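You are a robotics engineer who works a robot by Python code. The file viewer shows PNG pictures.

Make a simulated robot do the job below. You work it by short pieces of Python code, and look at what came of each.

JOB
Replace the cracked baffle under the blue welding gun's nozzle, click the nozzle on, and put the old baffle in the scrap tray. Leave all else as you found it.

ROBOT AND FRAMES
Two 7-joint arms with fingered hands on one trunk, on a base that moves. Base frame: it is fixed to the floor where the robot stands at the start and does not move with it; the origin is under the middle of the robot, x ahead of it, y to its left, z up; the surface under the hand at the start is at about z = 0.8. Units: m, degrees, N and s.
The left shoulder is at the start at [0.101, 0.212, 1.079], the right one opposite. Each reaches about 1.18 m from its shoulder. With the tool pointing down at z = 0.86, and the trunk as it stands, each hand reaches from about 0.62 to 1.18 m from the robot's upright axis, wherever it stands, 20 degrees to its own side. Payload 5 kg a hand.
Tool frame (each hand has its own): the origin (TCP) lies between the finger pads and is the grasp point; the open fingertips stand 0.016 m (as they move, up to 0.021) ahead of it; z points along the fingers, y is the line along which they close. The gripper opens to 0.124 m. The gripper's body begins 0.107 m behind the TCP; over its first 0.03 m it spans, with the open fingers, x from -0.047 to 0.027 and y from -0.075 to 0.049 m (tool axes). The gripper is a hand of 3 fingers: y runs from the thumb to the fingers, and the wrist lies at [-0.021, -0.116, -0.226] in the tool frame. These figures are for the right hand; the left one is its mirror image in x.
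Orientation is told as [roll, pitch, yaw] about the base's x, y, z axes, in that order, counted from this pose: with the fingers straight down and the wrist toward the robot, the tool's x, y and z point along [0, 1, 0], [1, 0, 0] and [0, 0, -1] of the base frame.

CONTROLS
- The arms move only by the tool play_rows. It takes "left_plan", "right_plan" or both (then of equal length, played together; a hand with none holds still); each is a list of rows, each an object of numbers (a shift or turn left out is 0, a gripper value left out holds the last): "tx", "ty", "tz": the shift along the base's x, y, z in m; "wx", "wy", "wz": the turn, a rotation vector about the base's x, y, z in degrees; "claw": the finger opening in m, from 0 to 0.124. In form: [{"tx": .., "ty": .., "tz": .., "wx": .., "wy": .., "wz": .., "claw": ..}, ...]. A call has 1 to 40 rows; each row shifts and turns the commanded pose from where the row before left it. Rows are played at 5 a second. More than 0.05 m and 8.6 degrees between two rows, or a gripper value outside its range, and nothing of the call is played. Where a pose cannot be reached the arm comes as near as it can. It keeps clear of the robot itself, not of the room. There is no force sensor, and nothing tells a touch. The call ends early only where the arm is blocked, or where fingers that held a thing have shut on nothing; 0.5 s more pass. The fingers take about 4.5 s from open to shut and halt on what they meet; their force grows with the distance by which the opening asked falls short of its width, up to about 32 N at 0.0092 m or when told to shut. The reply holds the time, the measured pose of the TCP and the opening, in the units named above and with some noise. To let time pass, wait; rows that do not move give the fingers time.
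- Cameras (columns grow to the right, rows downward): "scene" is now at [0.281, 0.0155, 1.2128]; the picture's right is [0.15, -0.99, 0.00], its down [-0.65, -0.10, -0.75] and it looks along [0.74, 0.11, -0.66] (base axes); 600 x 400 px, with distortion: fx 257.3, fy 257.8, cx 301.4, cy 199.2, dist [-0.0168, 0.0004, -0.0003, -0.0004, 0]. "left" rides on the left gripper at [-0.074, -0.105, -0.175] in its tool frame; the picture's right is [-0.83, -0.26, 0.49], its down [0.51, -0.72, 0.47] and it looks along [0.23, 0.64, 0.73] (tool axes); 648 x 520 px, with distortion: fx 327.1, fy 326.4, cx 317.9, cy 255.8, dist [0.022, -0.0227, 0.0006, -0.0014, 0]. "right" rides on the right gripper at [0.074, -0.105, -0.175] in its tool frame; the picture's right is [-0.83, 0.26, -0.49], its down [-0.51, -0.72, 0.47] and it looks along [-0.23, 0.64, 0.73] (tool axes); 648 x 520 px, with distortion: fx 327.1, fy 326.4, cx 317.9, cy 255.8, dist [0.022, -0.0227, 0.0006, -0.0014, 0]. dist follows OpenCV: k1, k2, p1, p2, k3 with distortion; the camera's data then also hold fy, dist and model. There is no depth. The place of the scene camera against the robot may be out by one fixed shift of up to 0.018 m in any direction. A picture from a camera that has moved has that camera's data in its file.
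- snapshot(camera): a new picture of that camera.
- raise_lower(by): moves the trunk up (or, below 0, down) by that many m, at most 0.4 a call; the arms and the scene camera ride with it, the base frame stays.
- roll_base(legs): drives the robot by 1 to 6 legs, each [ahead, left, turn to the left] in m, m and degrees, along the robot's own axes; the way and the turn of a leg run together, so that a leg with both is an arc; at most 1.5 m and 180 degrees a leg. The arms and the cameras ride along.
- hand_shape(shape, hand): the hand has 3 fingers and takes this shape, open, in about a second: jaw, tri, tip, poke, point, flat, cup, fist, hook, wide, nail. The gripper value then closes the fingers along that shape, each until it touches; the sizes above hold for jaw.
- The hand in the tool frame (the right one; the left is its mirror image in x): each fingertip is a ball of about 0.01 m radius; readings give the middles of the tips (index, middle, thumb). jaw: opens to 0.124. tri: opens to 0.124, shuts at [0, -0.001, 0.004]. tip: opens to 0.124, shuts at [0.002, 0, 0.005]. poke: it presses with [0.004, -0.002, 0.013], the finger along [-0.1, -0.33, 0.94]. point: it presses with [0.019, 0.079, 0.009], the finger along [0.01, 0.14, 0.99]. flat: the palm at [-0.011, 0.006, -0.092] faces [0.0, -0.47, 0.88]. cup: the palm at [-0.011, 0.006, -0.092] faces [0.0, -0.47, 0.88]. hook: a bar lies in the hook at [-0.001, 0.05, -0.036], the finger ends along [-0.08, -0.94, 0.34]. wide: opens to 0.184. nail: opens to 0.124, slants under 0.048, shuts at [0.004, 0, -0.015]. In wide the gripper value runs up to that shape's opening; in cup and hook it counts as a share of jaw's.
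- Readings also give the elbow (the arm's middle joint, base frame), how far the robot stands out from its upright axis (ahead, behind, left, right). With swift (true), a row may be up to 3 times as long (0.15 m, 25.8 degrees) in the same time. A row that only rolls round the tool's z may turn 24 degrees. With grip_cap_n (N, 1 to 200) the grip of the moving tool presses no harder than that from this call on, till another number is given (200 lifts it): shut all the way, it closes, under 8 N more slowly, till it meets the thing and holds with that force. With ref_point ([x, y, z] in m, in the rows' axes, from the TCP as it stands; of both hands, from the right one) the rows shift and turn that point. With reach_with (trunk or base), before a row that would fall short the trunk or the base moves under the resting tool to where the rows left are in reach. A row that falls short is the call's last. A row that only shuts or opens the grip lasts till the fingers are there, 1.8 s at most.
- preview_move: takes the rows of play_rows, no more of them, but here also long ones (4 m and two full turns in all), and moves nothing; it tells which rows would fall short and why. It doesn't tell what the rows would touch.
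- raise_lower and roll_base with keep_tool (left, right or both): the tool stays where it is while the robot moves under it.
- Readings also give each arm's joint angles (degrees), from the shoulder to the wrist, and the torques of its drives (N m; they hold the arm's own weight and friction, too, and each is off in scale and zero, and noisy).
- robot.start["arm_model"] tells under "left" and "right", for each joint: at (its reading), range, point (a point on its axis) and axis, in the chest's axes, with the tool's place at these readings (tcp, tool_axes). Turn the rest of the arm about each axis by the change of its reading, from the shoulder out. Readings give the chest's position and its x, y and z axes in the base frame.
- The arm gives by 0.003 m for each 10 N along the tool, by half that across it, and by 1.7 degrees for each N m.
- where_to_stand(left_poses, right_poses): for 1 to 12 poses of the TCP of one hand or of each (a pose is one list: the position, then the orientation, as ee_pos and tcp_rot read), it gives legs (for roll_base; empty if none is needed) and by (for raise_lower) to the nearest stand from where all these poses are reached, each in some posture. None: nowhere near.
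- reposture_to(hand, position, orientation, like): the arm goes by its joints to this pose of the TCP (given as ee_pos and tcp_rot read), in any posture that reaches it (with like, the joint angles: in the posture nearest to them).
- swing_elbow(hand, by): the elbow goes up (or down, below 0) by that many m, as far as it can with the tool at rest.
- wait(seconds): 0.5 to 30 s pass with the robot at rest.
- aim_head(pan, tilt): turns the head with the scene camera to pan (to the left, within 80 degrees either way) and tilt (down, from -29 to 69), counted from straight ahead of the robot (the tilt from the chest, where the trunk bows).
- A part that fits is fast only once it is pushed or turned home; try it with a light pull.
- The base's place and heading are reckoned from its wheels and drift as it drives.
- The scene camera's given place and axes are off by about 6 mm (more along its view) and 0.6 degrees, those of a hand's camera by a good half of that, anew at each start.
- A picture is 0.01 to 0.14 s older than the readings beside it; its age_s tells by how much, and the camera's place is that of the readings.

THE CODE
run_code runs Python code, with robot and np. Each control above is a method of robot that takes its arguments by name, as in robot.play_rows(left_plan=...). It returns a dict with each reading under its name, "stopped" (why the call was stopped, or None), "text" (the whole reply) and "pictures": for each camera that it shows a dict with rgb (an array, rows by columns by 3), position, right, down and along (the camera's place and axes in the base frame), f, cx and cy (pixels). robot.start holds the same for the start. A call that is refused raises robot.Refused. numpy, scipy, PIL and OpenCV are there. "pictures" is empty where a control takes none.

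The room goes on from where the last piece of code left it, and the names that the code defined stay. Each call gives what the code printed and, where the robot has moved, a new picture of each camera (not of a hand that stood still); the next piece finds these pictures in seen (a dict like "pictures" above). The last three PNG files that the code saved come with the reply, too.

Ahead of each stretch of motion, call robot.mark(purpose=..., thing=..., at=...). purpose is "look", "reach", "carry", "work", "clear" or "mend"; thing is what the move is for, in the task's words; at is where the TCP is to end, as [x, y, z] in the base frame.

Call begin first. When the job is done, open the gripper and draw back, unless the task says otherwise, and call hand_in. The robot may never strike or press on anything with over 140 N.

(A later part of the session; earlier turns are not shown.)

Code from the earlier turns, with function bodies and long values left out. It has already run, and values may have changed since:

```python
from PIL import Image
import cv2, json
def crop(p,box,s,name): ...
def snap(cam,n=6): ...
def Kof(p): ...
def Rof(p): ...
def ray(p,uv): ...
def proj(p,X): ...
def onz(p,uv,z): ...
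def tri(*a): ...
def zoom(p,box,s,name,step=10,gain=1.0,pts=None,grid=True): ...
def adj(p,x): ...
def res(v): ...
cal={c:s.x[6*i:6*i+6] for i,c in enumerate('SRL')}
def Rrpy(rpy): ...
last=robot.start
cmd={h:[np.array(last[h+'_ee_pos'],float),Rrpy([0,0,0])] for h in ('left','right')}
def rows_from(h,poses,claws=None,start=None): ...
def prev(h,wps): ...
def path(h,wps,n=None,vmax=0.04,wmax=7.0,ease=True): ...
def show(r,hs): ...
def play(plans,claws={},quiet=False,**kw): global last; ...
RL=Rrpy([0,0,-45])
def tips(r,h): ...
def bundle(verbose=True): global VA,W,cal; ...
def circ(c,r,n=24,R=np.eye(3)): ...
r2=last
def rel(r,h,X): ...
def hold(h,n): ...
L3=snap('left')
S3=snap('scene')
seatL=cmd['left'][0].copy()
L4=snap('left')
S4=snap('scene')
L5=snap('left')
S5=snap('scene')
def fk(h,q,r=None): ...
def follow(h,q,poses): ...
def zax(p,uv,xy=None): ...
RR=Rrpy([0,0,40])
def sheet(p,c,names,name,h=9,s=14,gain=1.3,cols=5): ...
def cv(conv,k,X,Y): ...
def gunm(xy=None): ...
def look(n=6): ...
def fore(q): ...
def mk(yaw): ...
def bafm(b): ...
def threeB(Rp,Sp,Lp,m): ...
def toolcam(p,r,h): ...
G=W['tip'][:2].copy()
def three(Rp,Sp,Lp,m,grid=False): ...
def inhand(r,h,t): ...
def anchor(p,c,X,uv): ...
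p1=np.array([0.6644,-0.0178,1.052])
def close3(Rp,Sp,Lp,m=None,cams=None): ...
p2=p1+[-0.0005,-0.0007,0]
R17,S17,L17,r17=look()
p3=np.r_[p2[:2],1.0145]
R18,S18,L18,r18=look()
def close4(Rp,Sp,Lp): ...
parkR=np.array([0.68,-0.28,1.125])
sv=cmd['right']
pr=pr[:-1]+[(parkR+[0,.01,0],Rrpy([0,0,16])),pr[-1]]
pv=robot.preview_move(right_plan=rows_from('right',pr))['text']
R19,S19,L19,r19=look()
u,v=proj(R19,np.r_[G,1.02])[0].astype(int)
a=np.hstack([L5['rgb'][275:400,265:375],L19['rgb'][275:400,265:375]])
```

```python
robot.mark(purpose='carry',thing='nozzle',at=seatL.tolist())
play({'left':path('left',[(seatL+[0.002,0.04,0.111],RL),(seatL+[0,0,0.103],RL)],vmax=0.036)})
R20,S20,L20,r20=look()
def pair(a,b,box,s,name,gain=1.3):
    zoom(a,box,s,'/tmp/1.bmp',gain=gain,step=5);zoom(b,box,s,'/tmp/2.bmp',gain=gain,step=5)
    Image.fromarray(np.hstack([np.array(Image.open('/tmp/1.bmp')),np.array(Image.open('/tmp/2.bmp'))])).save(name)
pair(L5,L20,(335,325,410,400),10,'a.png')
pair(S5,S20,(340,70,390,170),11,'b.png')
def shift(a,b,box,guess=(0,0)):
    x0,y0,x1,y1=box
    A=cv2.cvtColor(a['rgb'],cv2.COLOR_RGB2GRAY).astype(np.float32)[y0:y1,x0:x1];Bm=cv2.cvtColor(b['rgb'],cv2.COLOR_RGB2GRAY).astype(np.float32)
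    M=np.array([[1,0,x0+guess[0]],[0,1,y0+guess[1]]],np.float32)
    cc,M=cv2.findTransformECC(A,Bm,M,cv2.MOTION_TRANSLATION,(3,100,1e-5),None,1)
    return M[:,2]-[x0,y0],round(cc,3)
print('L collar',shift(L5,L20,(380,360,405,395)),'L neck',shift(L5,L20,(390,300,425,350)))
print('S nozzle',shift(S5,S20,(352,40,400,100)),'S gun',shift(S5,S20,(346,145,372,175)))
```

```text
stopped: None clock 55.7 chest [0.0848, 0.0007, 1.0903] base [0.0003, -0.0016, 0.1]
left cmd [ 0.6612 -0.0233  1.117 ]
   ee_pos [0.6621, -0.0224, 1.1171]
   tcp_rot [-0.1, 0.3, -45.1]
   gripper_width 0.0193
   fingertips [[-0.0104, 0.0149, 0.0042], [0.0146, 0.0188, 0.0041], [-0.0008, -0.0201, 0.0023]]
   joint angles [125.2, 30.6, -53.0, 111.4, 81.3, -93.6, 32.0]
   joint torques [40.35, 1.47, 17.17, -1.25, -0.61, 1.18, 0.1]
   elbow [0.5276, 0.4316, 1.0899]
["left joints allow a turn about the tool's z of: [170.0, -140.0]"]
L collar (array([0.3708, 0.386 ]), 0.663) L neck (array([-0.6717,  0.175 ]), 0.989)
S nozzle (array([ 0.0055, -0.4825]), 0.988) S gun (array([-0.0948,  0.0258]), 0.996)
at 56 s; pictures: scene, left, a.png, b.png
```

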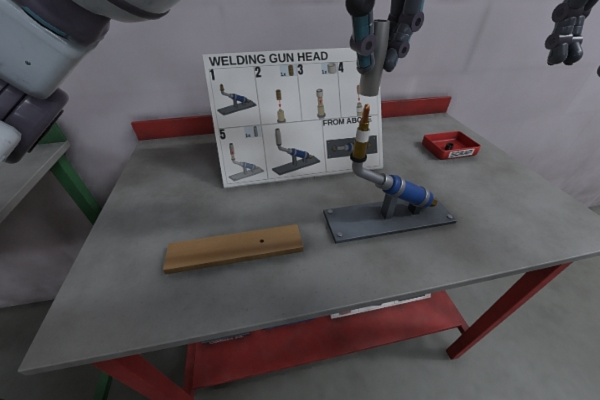

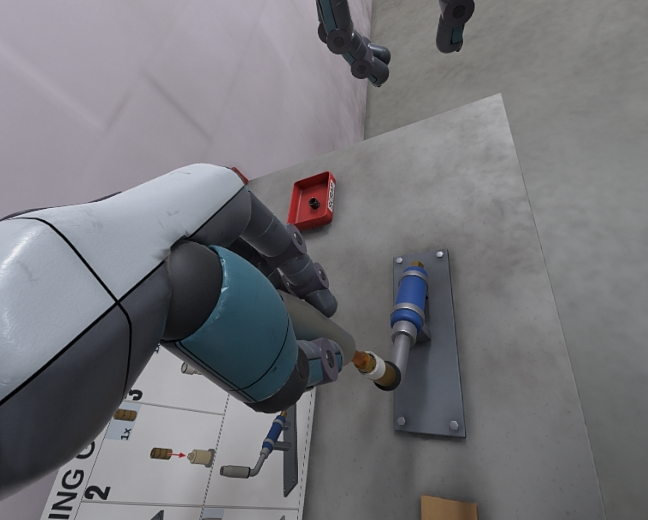

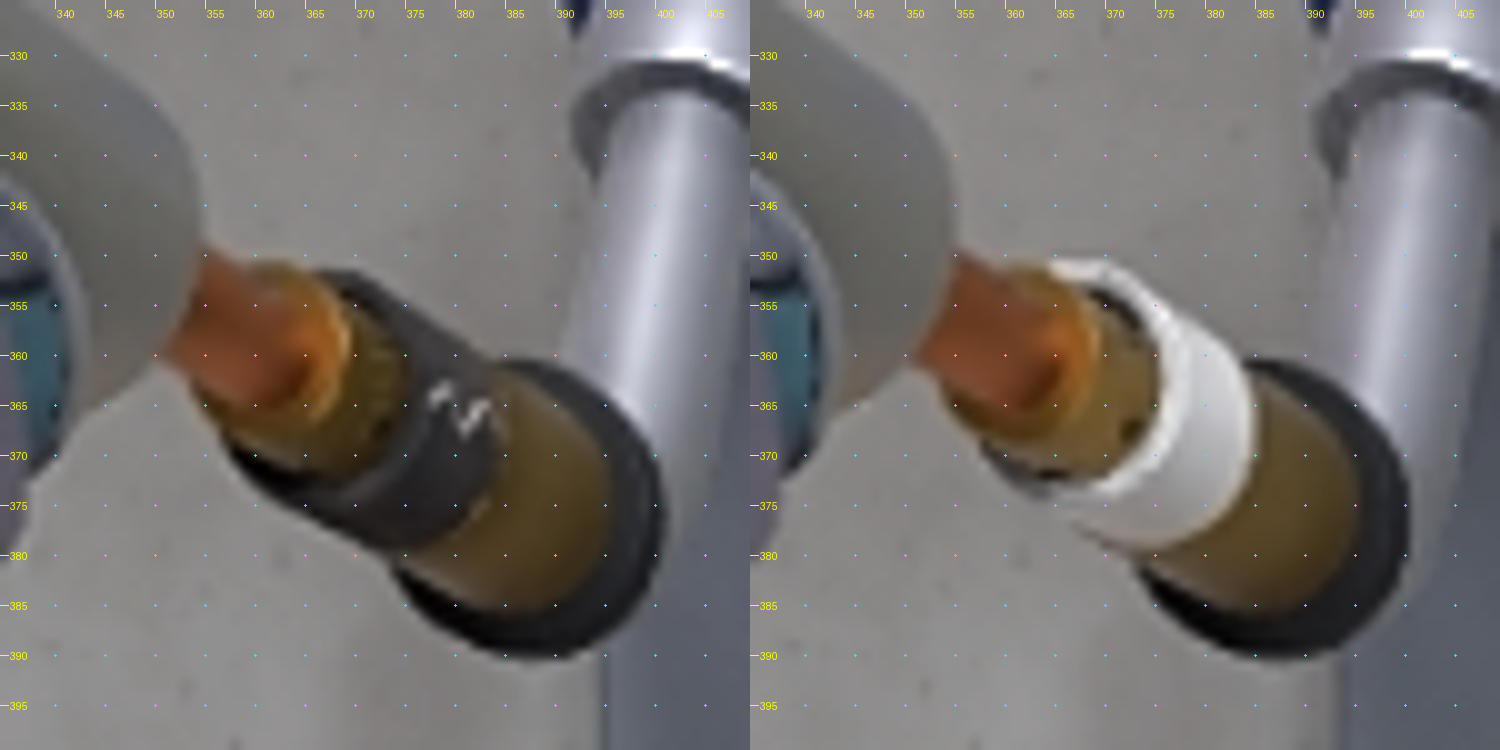

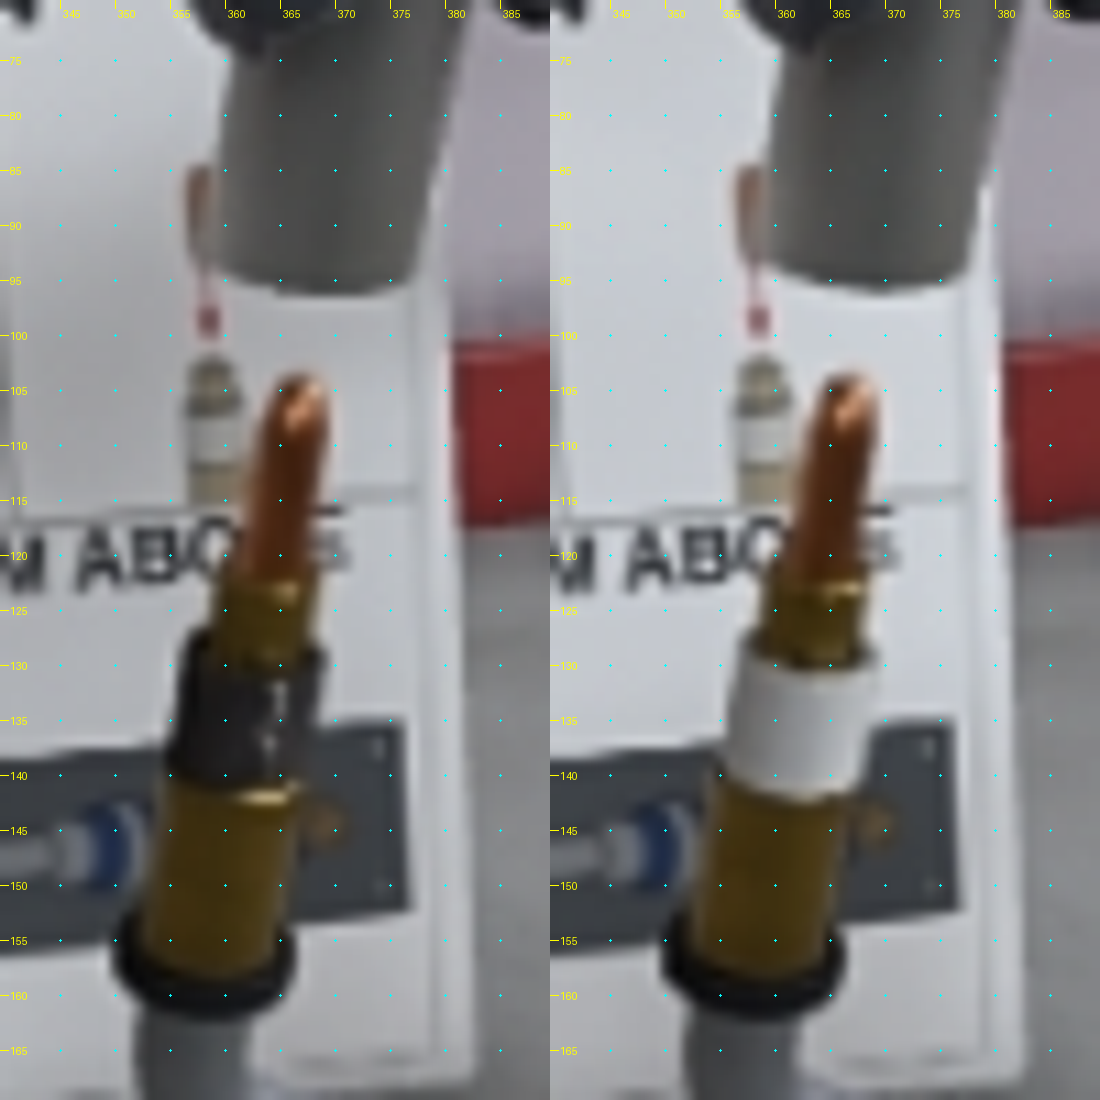

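```python
play({'left':path('left',[(seatL+[0,0,0.054],RL)],n=7)})
R21,S21,L21,r21=look()
zoom(L21,(320,320,395,392),14,'a.png',step=5,gain=1.4)
zoom(S21,(340,95,390,170),14,'b.png',step=5,gain=1.4)
zoom(R21,(0,125,60,220),11,'c.png',step=5,gain=1.2)
```

```text
stopped: None clock 57.5 chest [0.0847, 0.0009, 1.0903] base [0.0003, -0.0016, 0.1]
left cmd [ 0.6612 -0.0233  1.068 ]
   ee_pos [0.6618, -0.0242, 1.0685]
   tcp_rot [-0.1, 0.1, -45.1]
   gripper_width 0.0193
   fingertips [[-0.0104, 0.0149, 0.0042], [0.0146, 0.0188, 0.0041], [-0.0008, -0.0201, 0.0023]]
   joint angles [120.9, 31.9, -54.3, 114.6, 77.9, -91.1, 32.4]
   joint torques [39.96, 1.65, 16.98, -0.41, -0.64, 1.15, 0.17]
   elbow [0.5225, 0.4417, 1.0606]
["left joints allow a turn about the tool's z of: [190.0, -150.0]"]
at 57 s; pictures: scene, left, a.png, b.png, c.png
```

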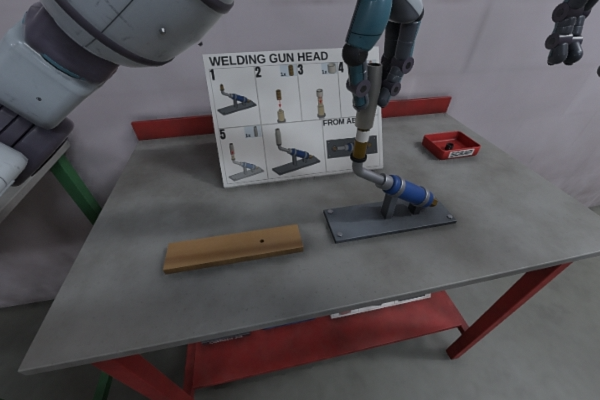

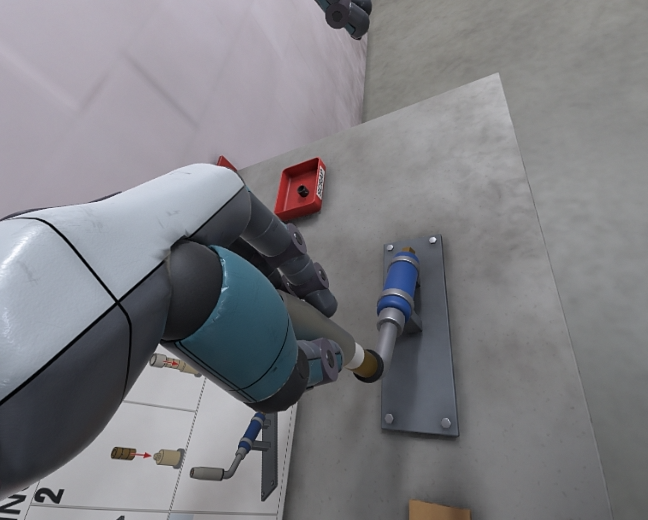

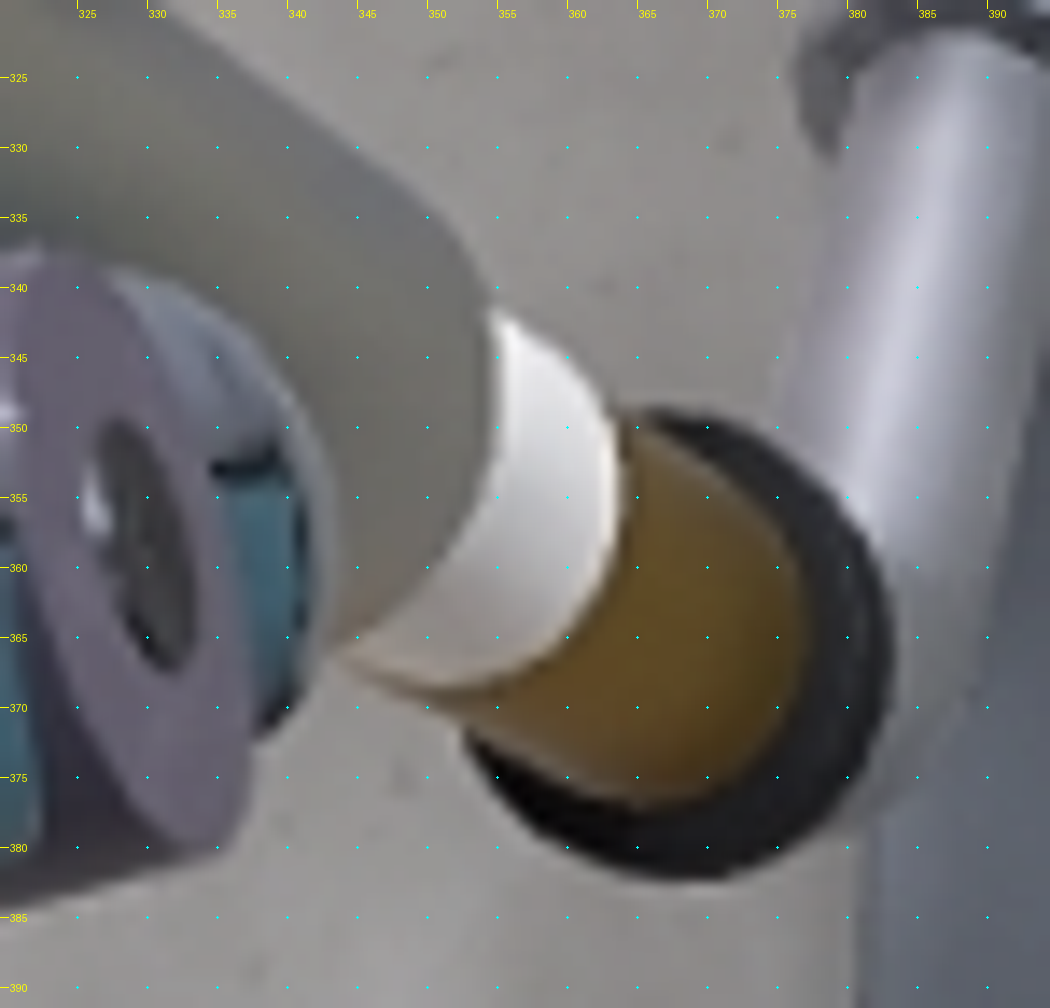

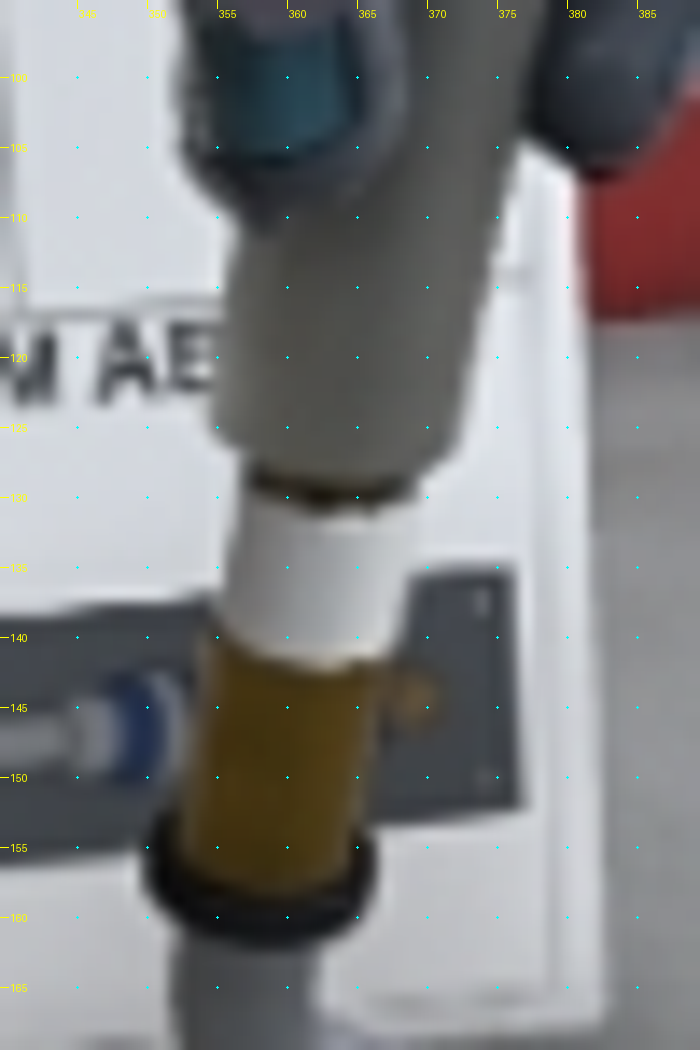

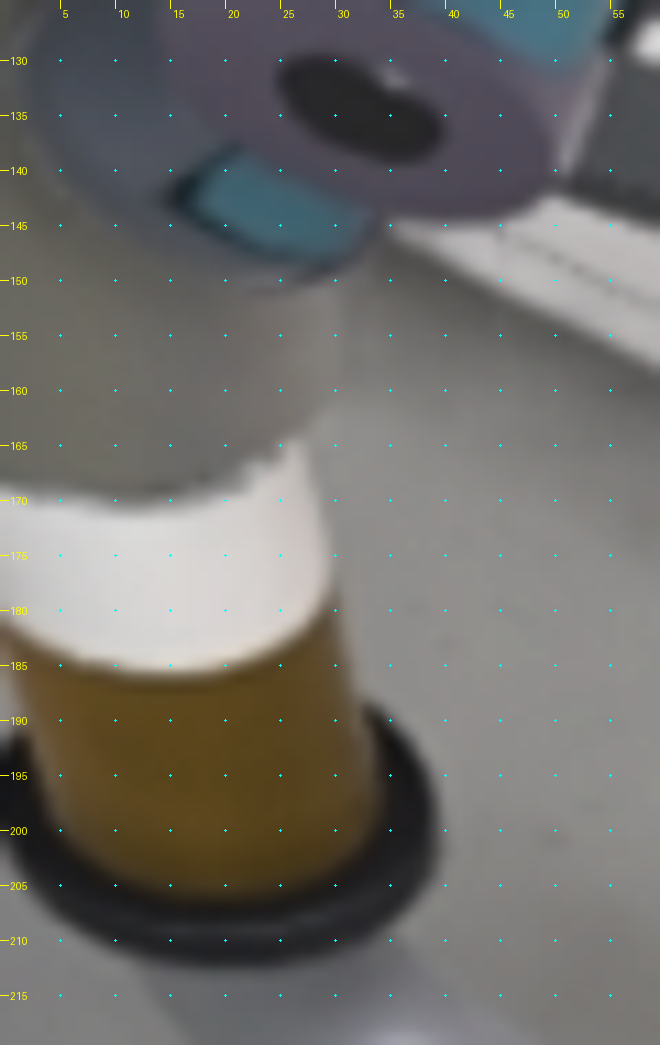

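```python
robot.mark(purpose='work',thing='nozzle',at=seatL.tolist())
play({'left':[(seatL+[0,-0.0002,d],RL) for d in (0.052,0.0495,0.047,0.0445,0.042,0.039)]})
R22,S22,L22,r22=look()
def noz(Rp,Sp,Lp):
    zoom(Lp,(270,280,395,392),8,'a.png',step=5,gain=1.4)
    zoom(Sp,(340,70,390,170),11,'b.png',step=5,gain=1.4)
    zoom(Rp,(0,135,60,230),11,'c.png',step=5,gain=1.2)
noz(R22,S22,L22)
```

```text
stopped: None clock 58.9 chest [0.0847, 0.0009, 1.0904] base [0.0003, -0.0016, 0.1]
left cmd [ 0.6612 -0.0235  1.053 ]
   ee_pos [0.662, -0.024, 1.0532]
   tcp_rot [-0.2, 0.1, -45.1]
   gripper_width 0.0193
   fingertips [[-0.0104, 0.0149, 0.0042], [0.0146, 0.0188, 0.0041], [-0.0008, -0.0201, 0.0023]]
   joint angles [120.0, 32.8, -55.5, 115.7, 77.2, -89.8, 32.7]
   joint torques [40.73, 1.53, 17.27, -0.49, -0.56, 1.19, 0.1]
   elbow [0.5165, 0.4445, 1.0509]
["left joints allow a turn about the tool's z of: [190.0, -150.0]"]
at 59 s; pictures: scene, left, a.png, b.png, c.png
```

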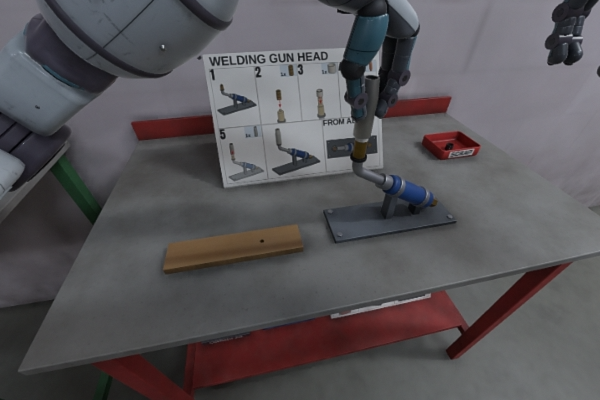

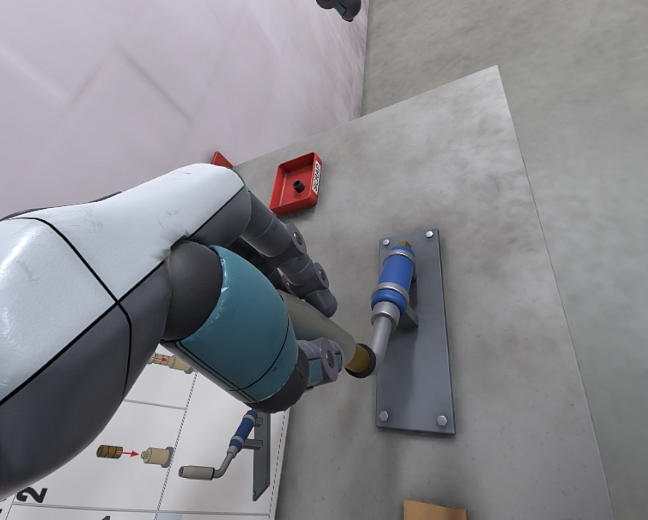

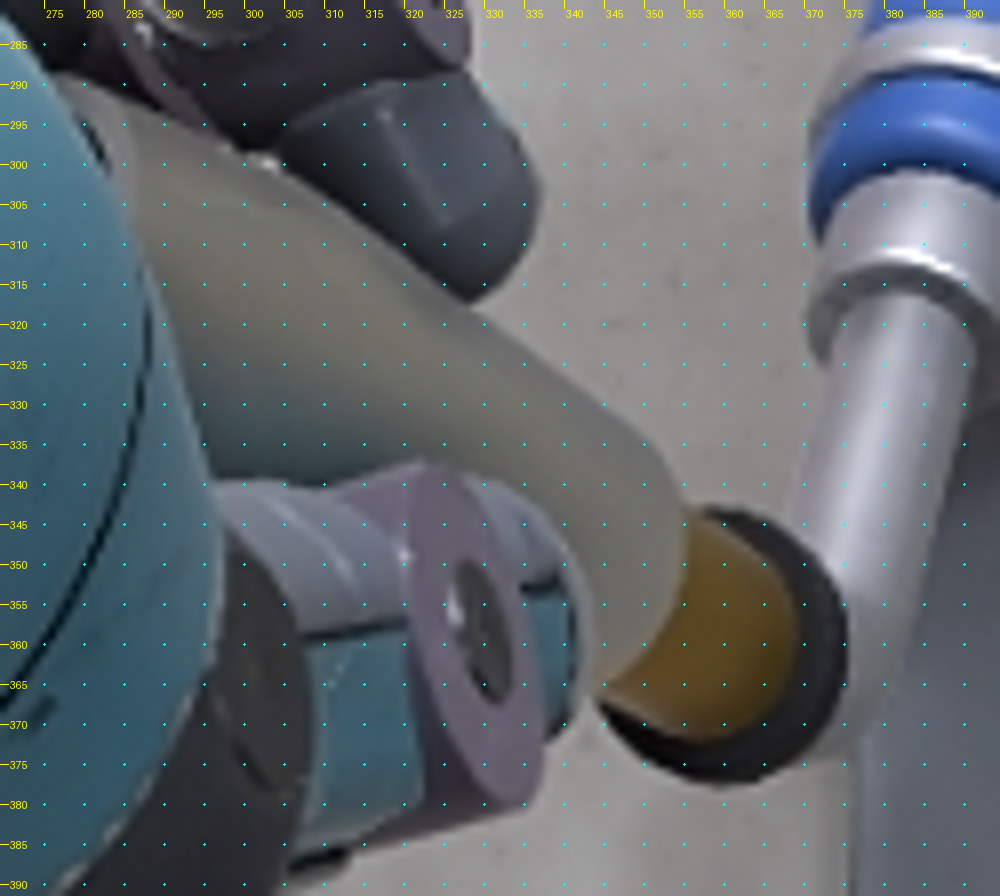

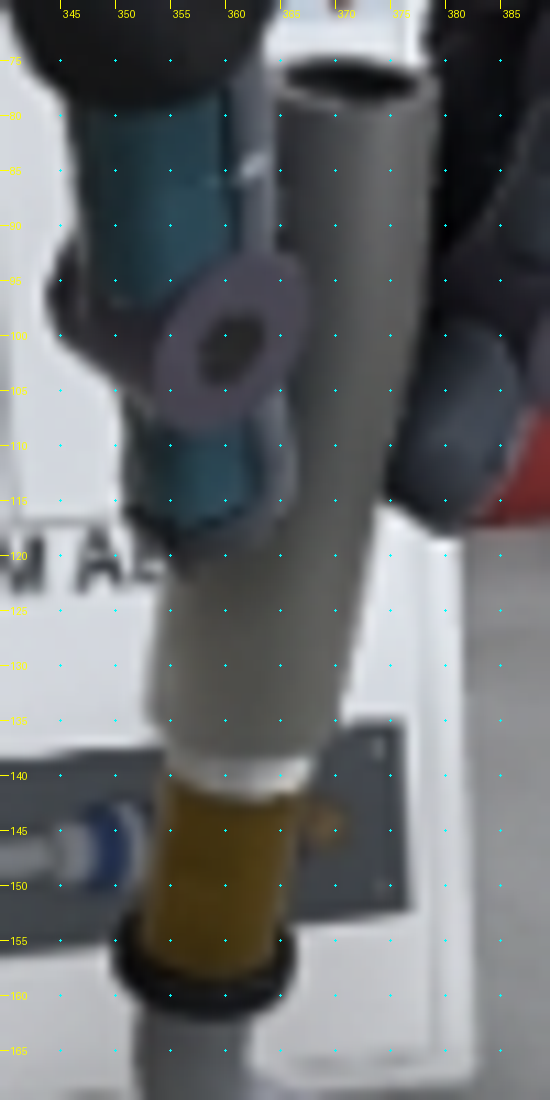

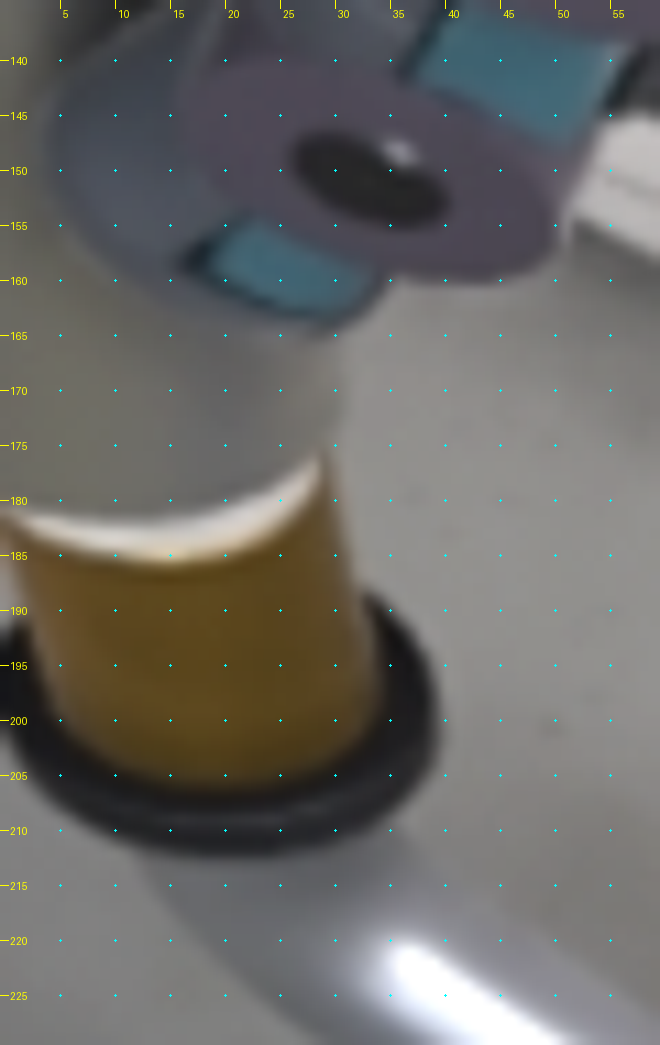

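```python
sL=seatL+[0.0006,-0.0004,0]
play({'left':[(sL+[0,0,d],RL) for d in (0.0365,0.034,0.0315,0.029,0.026,0.023,0.020)]})
R23,S23,L23,r23=look()
noz(R23,S23,L23)
print('L neck',shift(L4,L23,(365,290,400,345)),'S nozzle',shift(S4,S23,(345,80,395,135)))
```

```text
stopped: None clock 60.6 chest [0.0847, 0.0008, 1.0904] base [0.0003, -0.0016, 0.1]
left cmd [ 0.6618 -0.0237  1.034 ]
   ee_pos [0.6624, -0.0253, 1.0344]
   tcp_rot [-0.1, 0.0, -45.3]
   gripper_width 0.0191
   fingertips [[-0.0104, 0.0149, 0.0042], [0.0146, 0.0188, 0.0041], [-0.0008, -0.0201, 0.0023]]
   joint angles [118.4, 33.2, -56.0, 116.6, 75.8, -88.8, 32.7]
   joint torques [39.96, 1.52, 16.3, 0.27, -0.36, 0.64, 0.12]
   elbow [0.5146, 0.4504, 1.0386]
["left joints allow a turn about the tool's z of: [190.0, -150.0]"]
L neck (array([-0.8536, -0.2469]), 0.992) S nozzle (array([-0.059,  0.994]), 0.984)
at 61 s; pictures: scene, left, a.png, b.png, c.png
```

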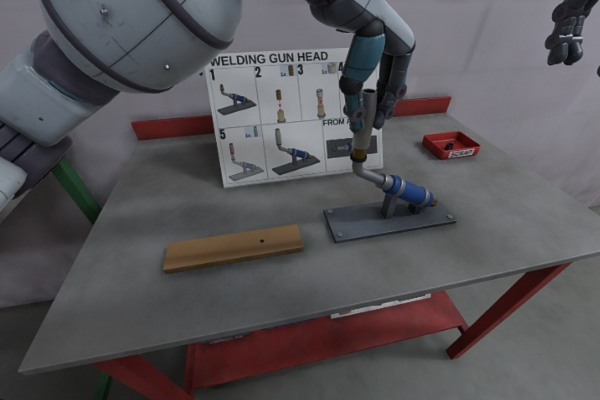

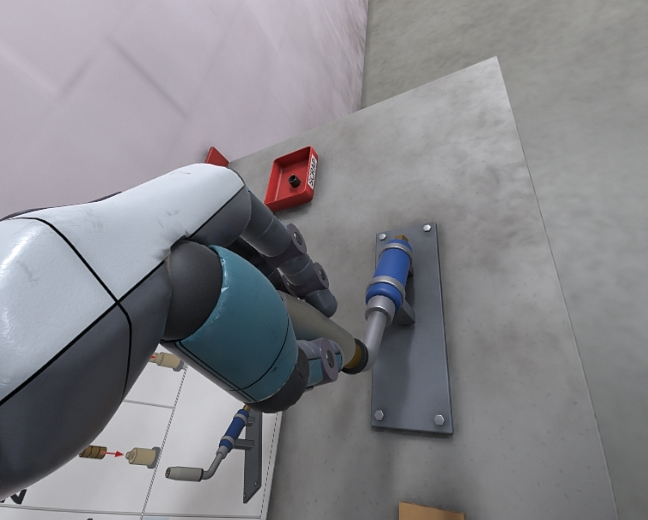

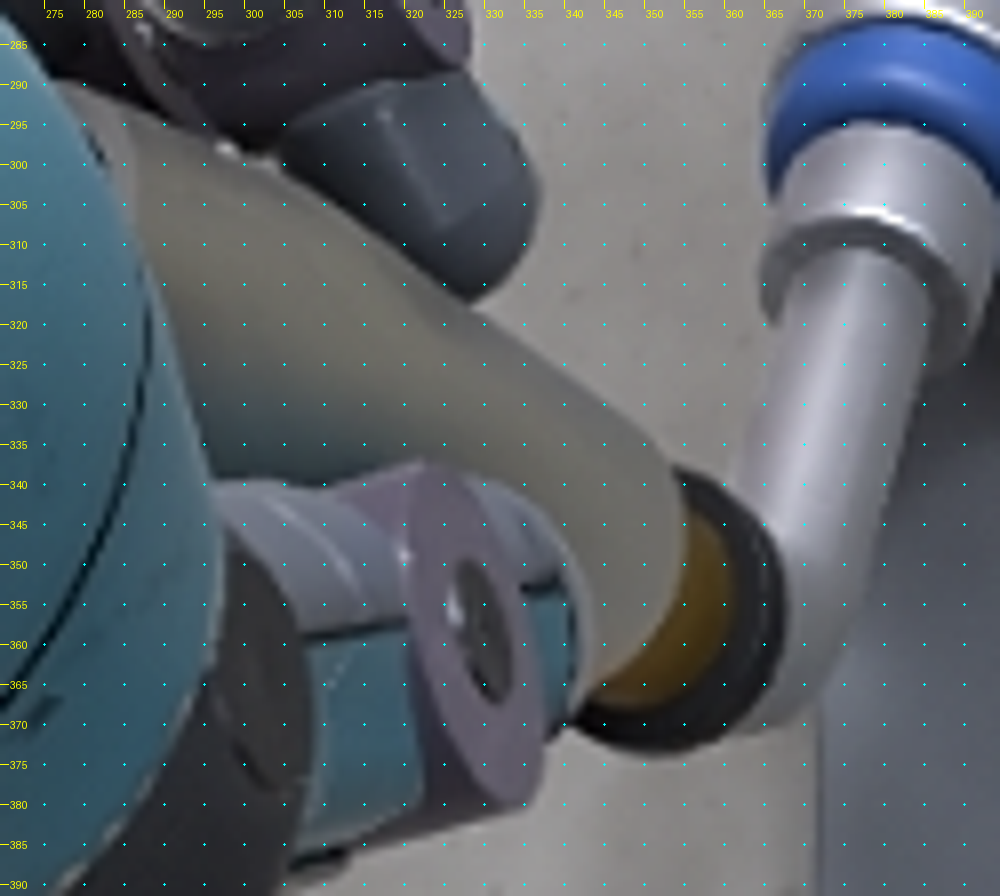

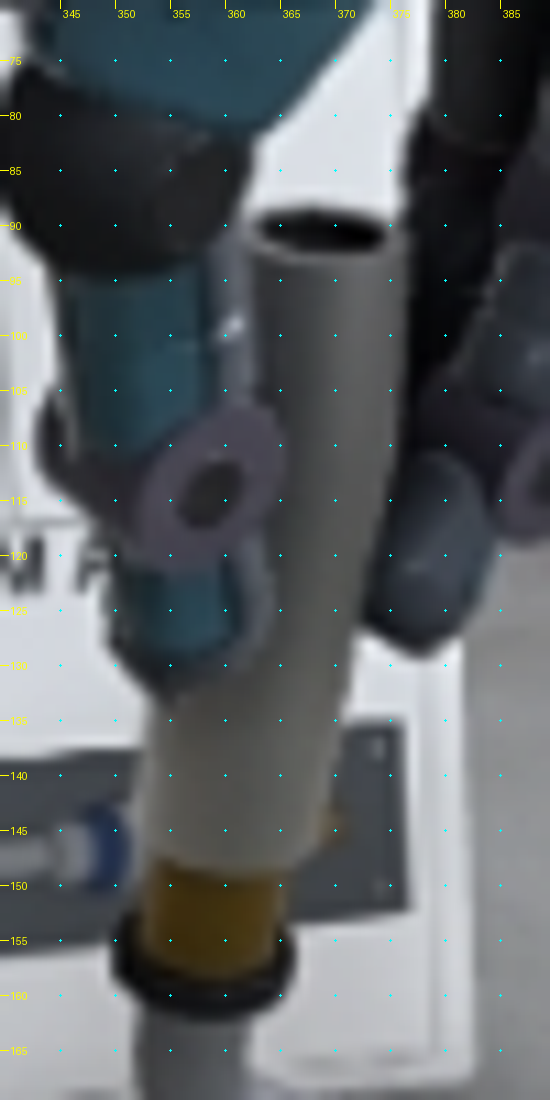

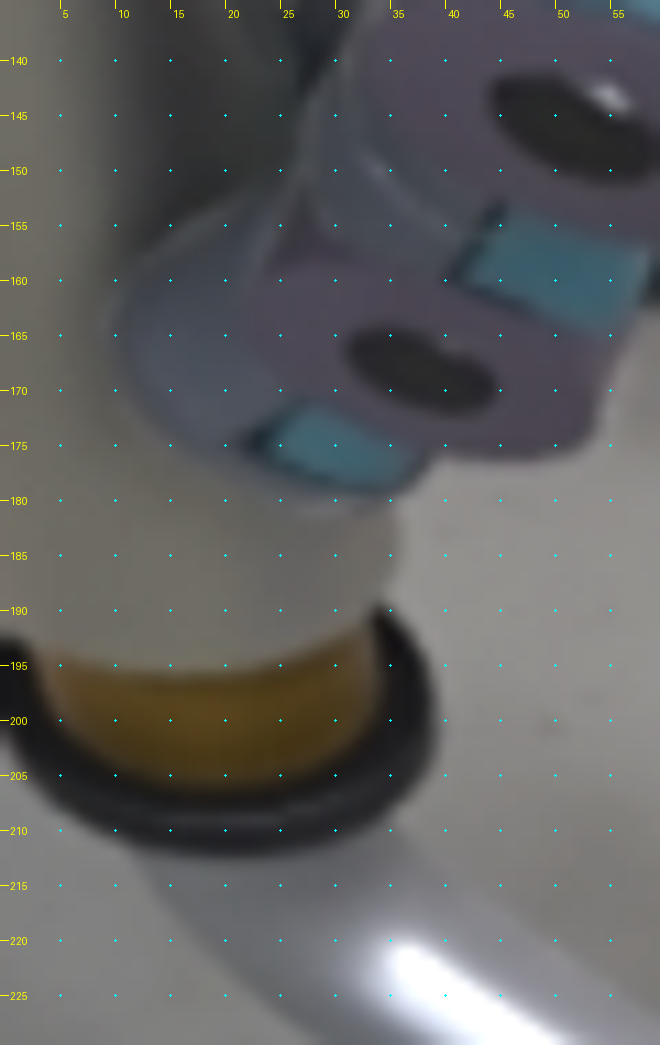

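```python
sL=seatL+[0.0003,-0.0002,0]
play({'left':[(sL+[0,0,d],RL) for d in (0.017,0.013,0.009,0.006,0.003,0.0,-0.002,-0.004,-0.006)]})
R24,S24,L24,r24=look()
pair(L3,L24,(270,280,375,380),7,'a.png')
pair(S3,S24,(340,85,390,170),12,'b.png')
zoom(R24,(0,135,60,230),11,'c.png',step=5,gain=1.2)
def force(h,r,r0):
    P,Q,pts,ax=fk(h,r[h+'_joint angles'],r);J=np.cross(ax,P-pts)
    return np.linalg.lstsq(J,np.array(r[h+'_joint torques'])-r0[h+'_joint torques'],rcond=None)[0]
print('force',force('left',last,r2),force('left',last,r23),fk('left',last['left_joint angles'])[0])
print('L neck',shift(L3,L24,(358,275,400,330)),'S hand',shift(S3,S24,(376,95,400,135)))
```

```text
stopped: None clock 62.8 chest [0.0837, -0.0003, 1.0909] base [0.0003, -0.0016, 0.1]
left cmd [ 0.6615 -0.0235  1.008 ]
   ee_pos [0.6614, -0.0229, 1.0141]
   tcp_rot [-0.1, -0.2, -45.2]
   gripper_width 0.0198
   fingertips [[-0.0104, 0.0149, 0.0042], [0.0146, 0.0188, 0.0041], [0.0006, -0.02, 0.0022]]
   joint angles [116.5, 33.9, -56.6, 117.8, 73.9, -87.5, 32.7]
   joint torques [32.59, 4.25, 11.44, 0.9, 0.29, -0.87, -0.01]
   elbow [0.5098, 0.4516, 1.0264]
["left joints allow a turn about the tool's z of: [190.0, -150.0]"]
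force [ -2.8503   4.554  -11.4099] [ -1.9523   4.2642 -11.2841] [ 0.6616 -0.0241  1.0148]
L neck (array([-0.94  ,  0.9712]), 0.99) S hand (array([-0.0358,  0.2823]), 0.995)
at 63 s; pictures: scene, left, a.png, b.png, c.png
```

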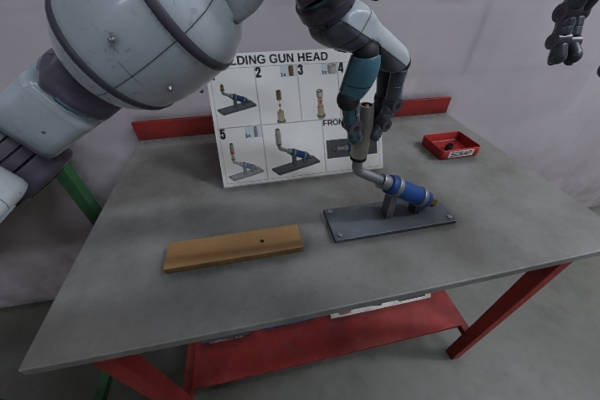

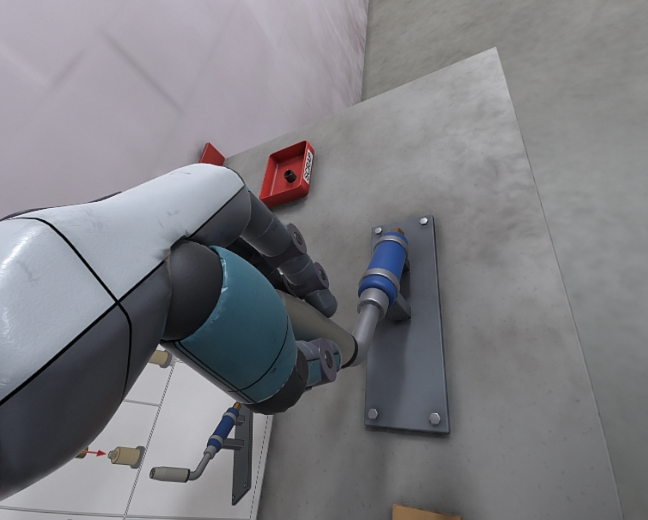

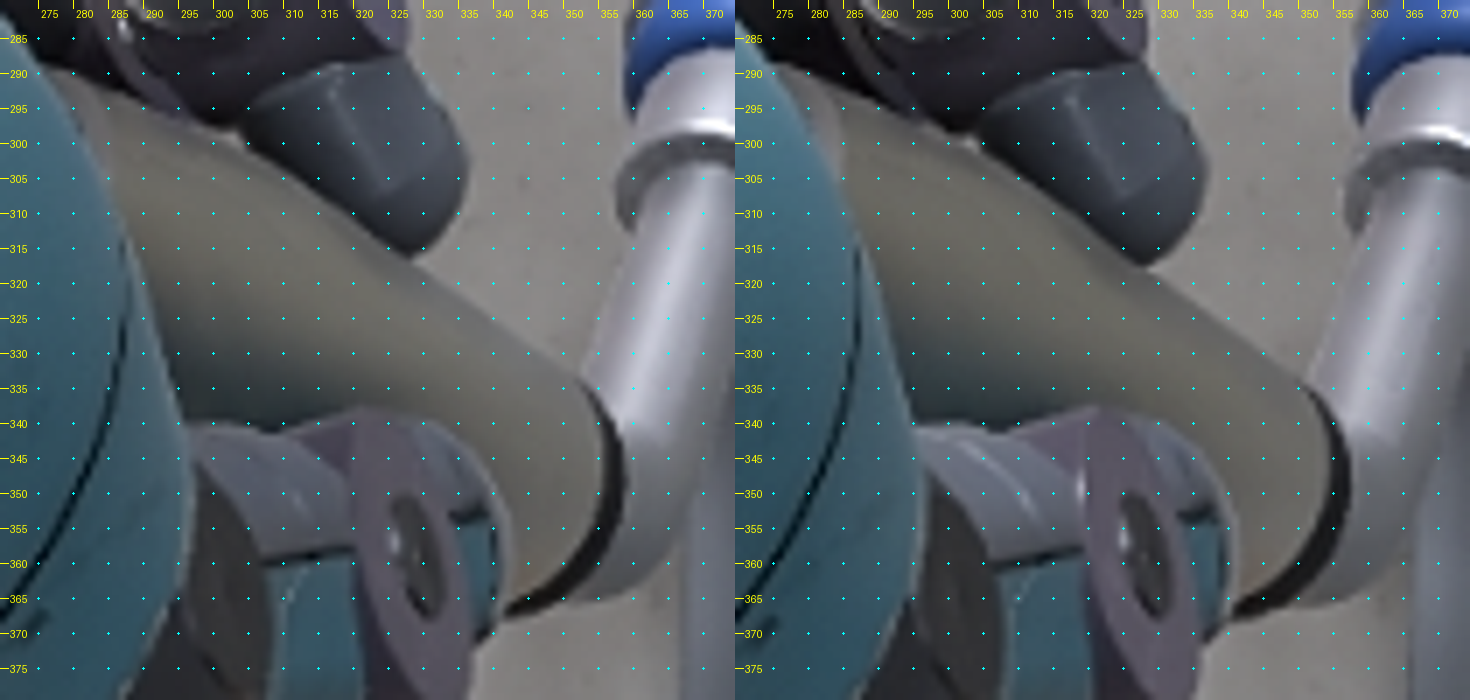

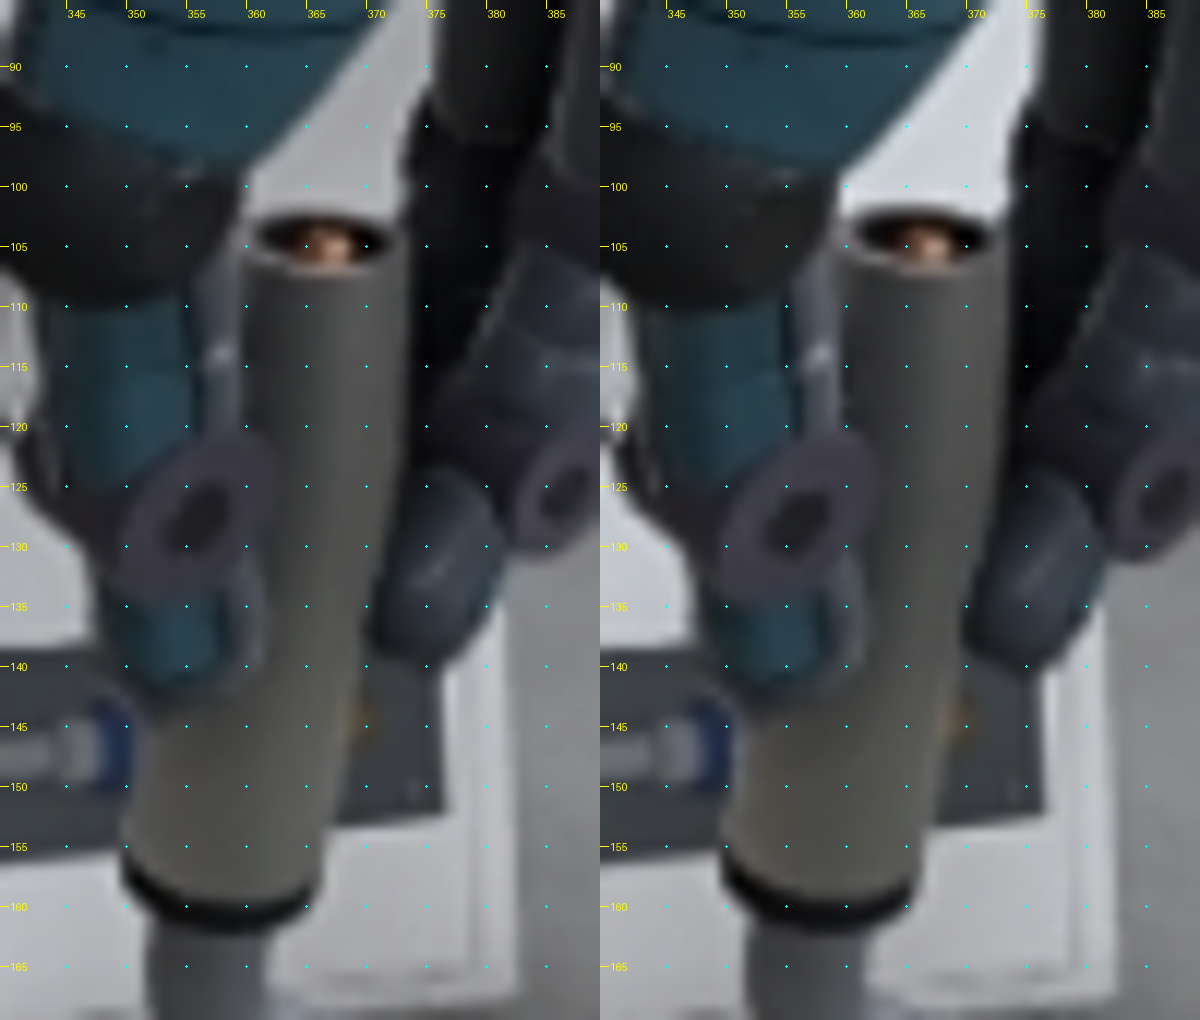

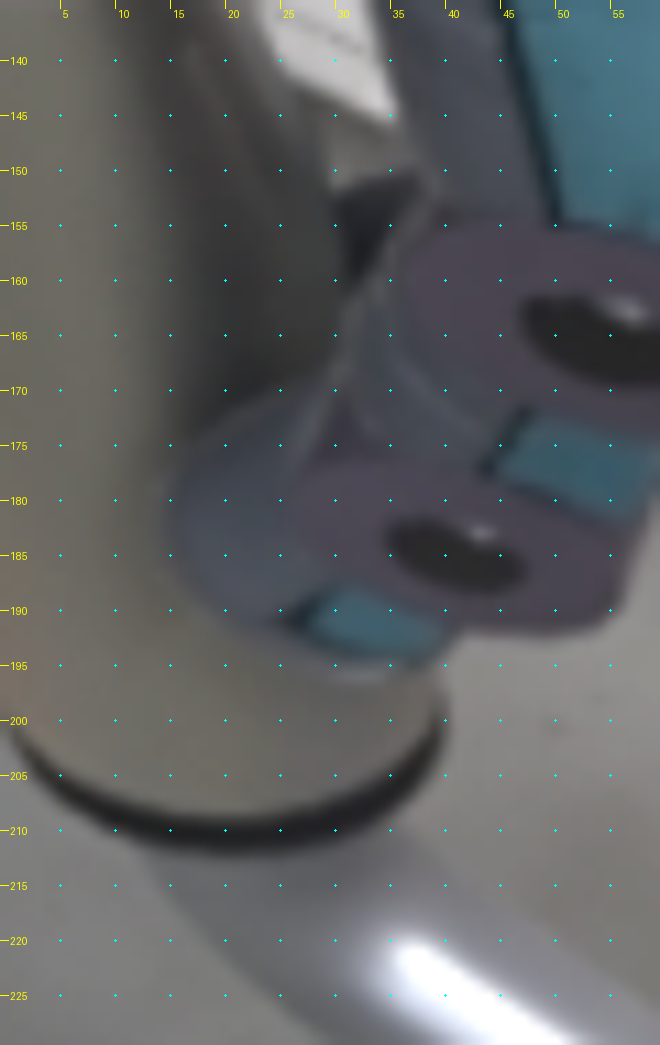

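```python
play({'left':[(sL+[0,0,d],RL) for d in (-0.008,-0.010,-0.012)]})
R25,S25,L25,r25=look()
print('force',force('left',last,r2),fk('left',last['left_joint angles'])[0])
play({'left':[(sL+[0,0,d],RL) for d in (-0.008,-0.004,-0.001,0.001,0.002,0.003)]})
R26,S26,L26,r26=look()
print('force',force('left',last,r2),fk('left',last['left_joint angles'])[0])
def multi(ps,box,s,name,gain=1.3):
    o=[]
    for p in ps:
        zoom(p,box,s,'/tmp/1.bmp',gain=gain,step=5);o.append(np.array(Image.open('/tmp/1.bmp')))
    Image.fromarray(np.hstack(o)).save(name)
multi([S3,S24,S25,S26],(345,92,382,168),10,'a.png')
multi([R24,R25,R26],(0,165,50,222),10,'b.png')
multi([L3,L25,L26],(310,290,375,375),8,'c.png')
```

```text
stopped: None clock 63.5 chest [0.0844, -0.0005, 1.0905] base [0.0003, -0.0016, 0.1]
left cmd [ 0.6615 -0.0235  1.002 ]
   ee_pos [0.6609, -0.0246, 1.0128]
   tcp_rot [-0.1, -0.5, -45.1]
   gripper_width 0.0201
   fingertips [[-0.0104, 0.0149, 0.0042], [0.0146, 0.0188, 0.0041], [-0.0003, -0.0195, 0.0016]]
   joint angles [116.3, 33.9, -56.6, 117.9, 73.7, -87.3, 32.7]
   joint torques [29.01, 2.79, 6.98, 1.05, 1.1, -1.94, -0.13]
   elbow [0.5112, 0.4525, 1.0238]
["left joints allow a turn about the tool's z of: [200.0, -150.0]"]
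force [ -3.2948   2.2077 -18.8826] [ 0.6623 -0.0251  1.0134]
stopped: None clock 65.0 chest [0.0847, 0.0004, 1.0898] base [0.0003, -0.0016, 0.1]
left cmd [ 0.6615 -0.0235  1.017 ]
   ee_pos [0.6603, -0.0247, 1.0137]
   tcp_rot [-0.2, 0.2, -45.2]
   gripper_width 0.0192
   fingertips [[-0.0095, 0.0142, 0.0044], [0.0162, 0.0176, 0.0037], [-0.0026, -0.0181, 0.002]]
   joint angles [116.5, 33.6, -56.6, 117.6, 74.1, -87.9, 32.7]
   joint torques [44.18, 3.12, 19.94, -0.72, -0.94, 0.99, 0.06]
   elbow [0.5141, 0.452, 1.0247]
["left joints allow a turn about the tool's z of: [190.0, -150.0]"]
force [0.3766 3.0018 7.0414] [ 0.6616 -0.0244  1.0124]
at 65 s; pictures: scene, a.png, b.png, c.png
```

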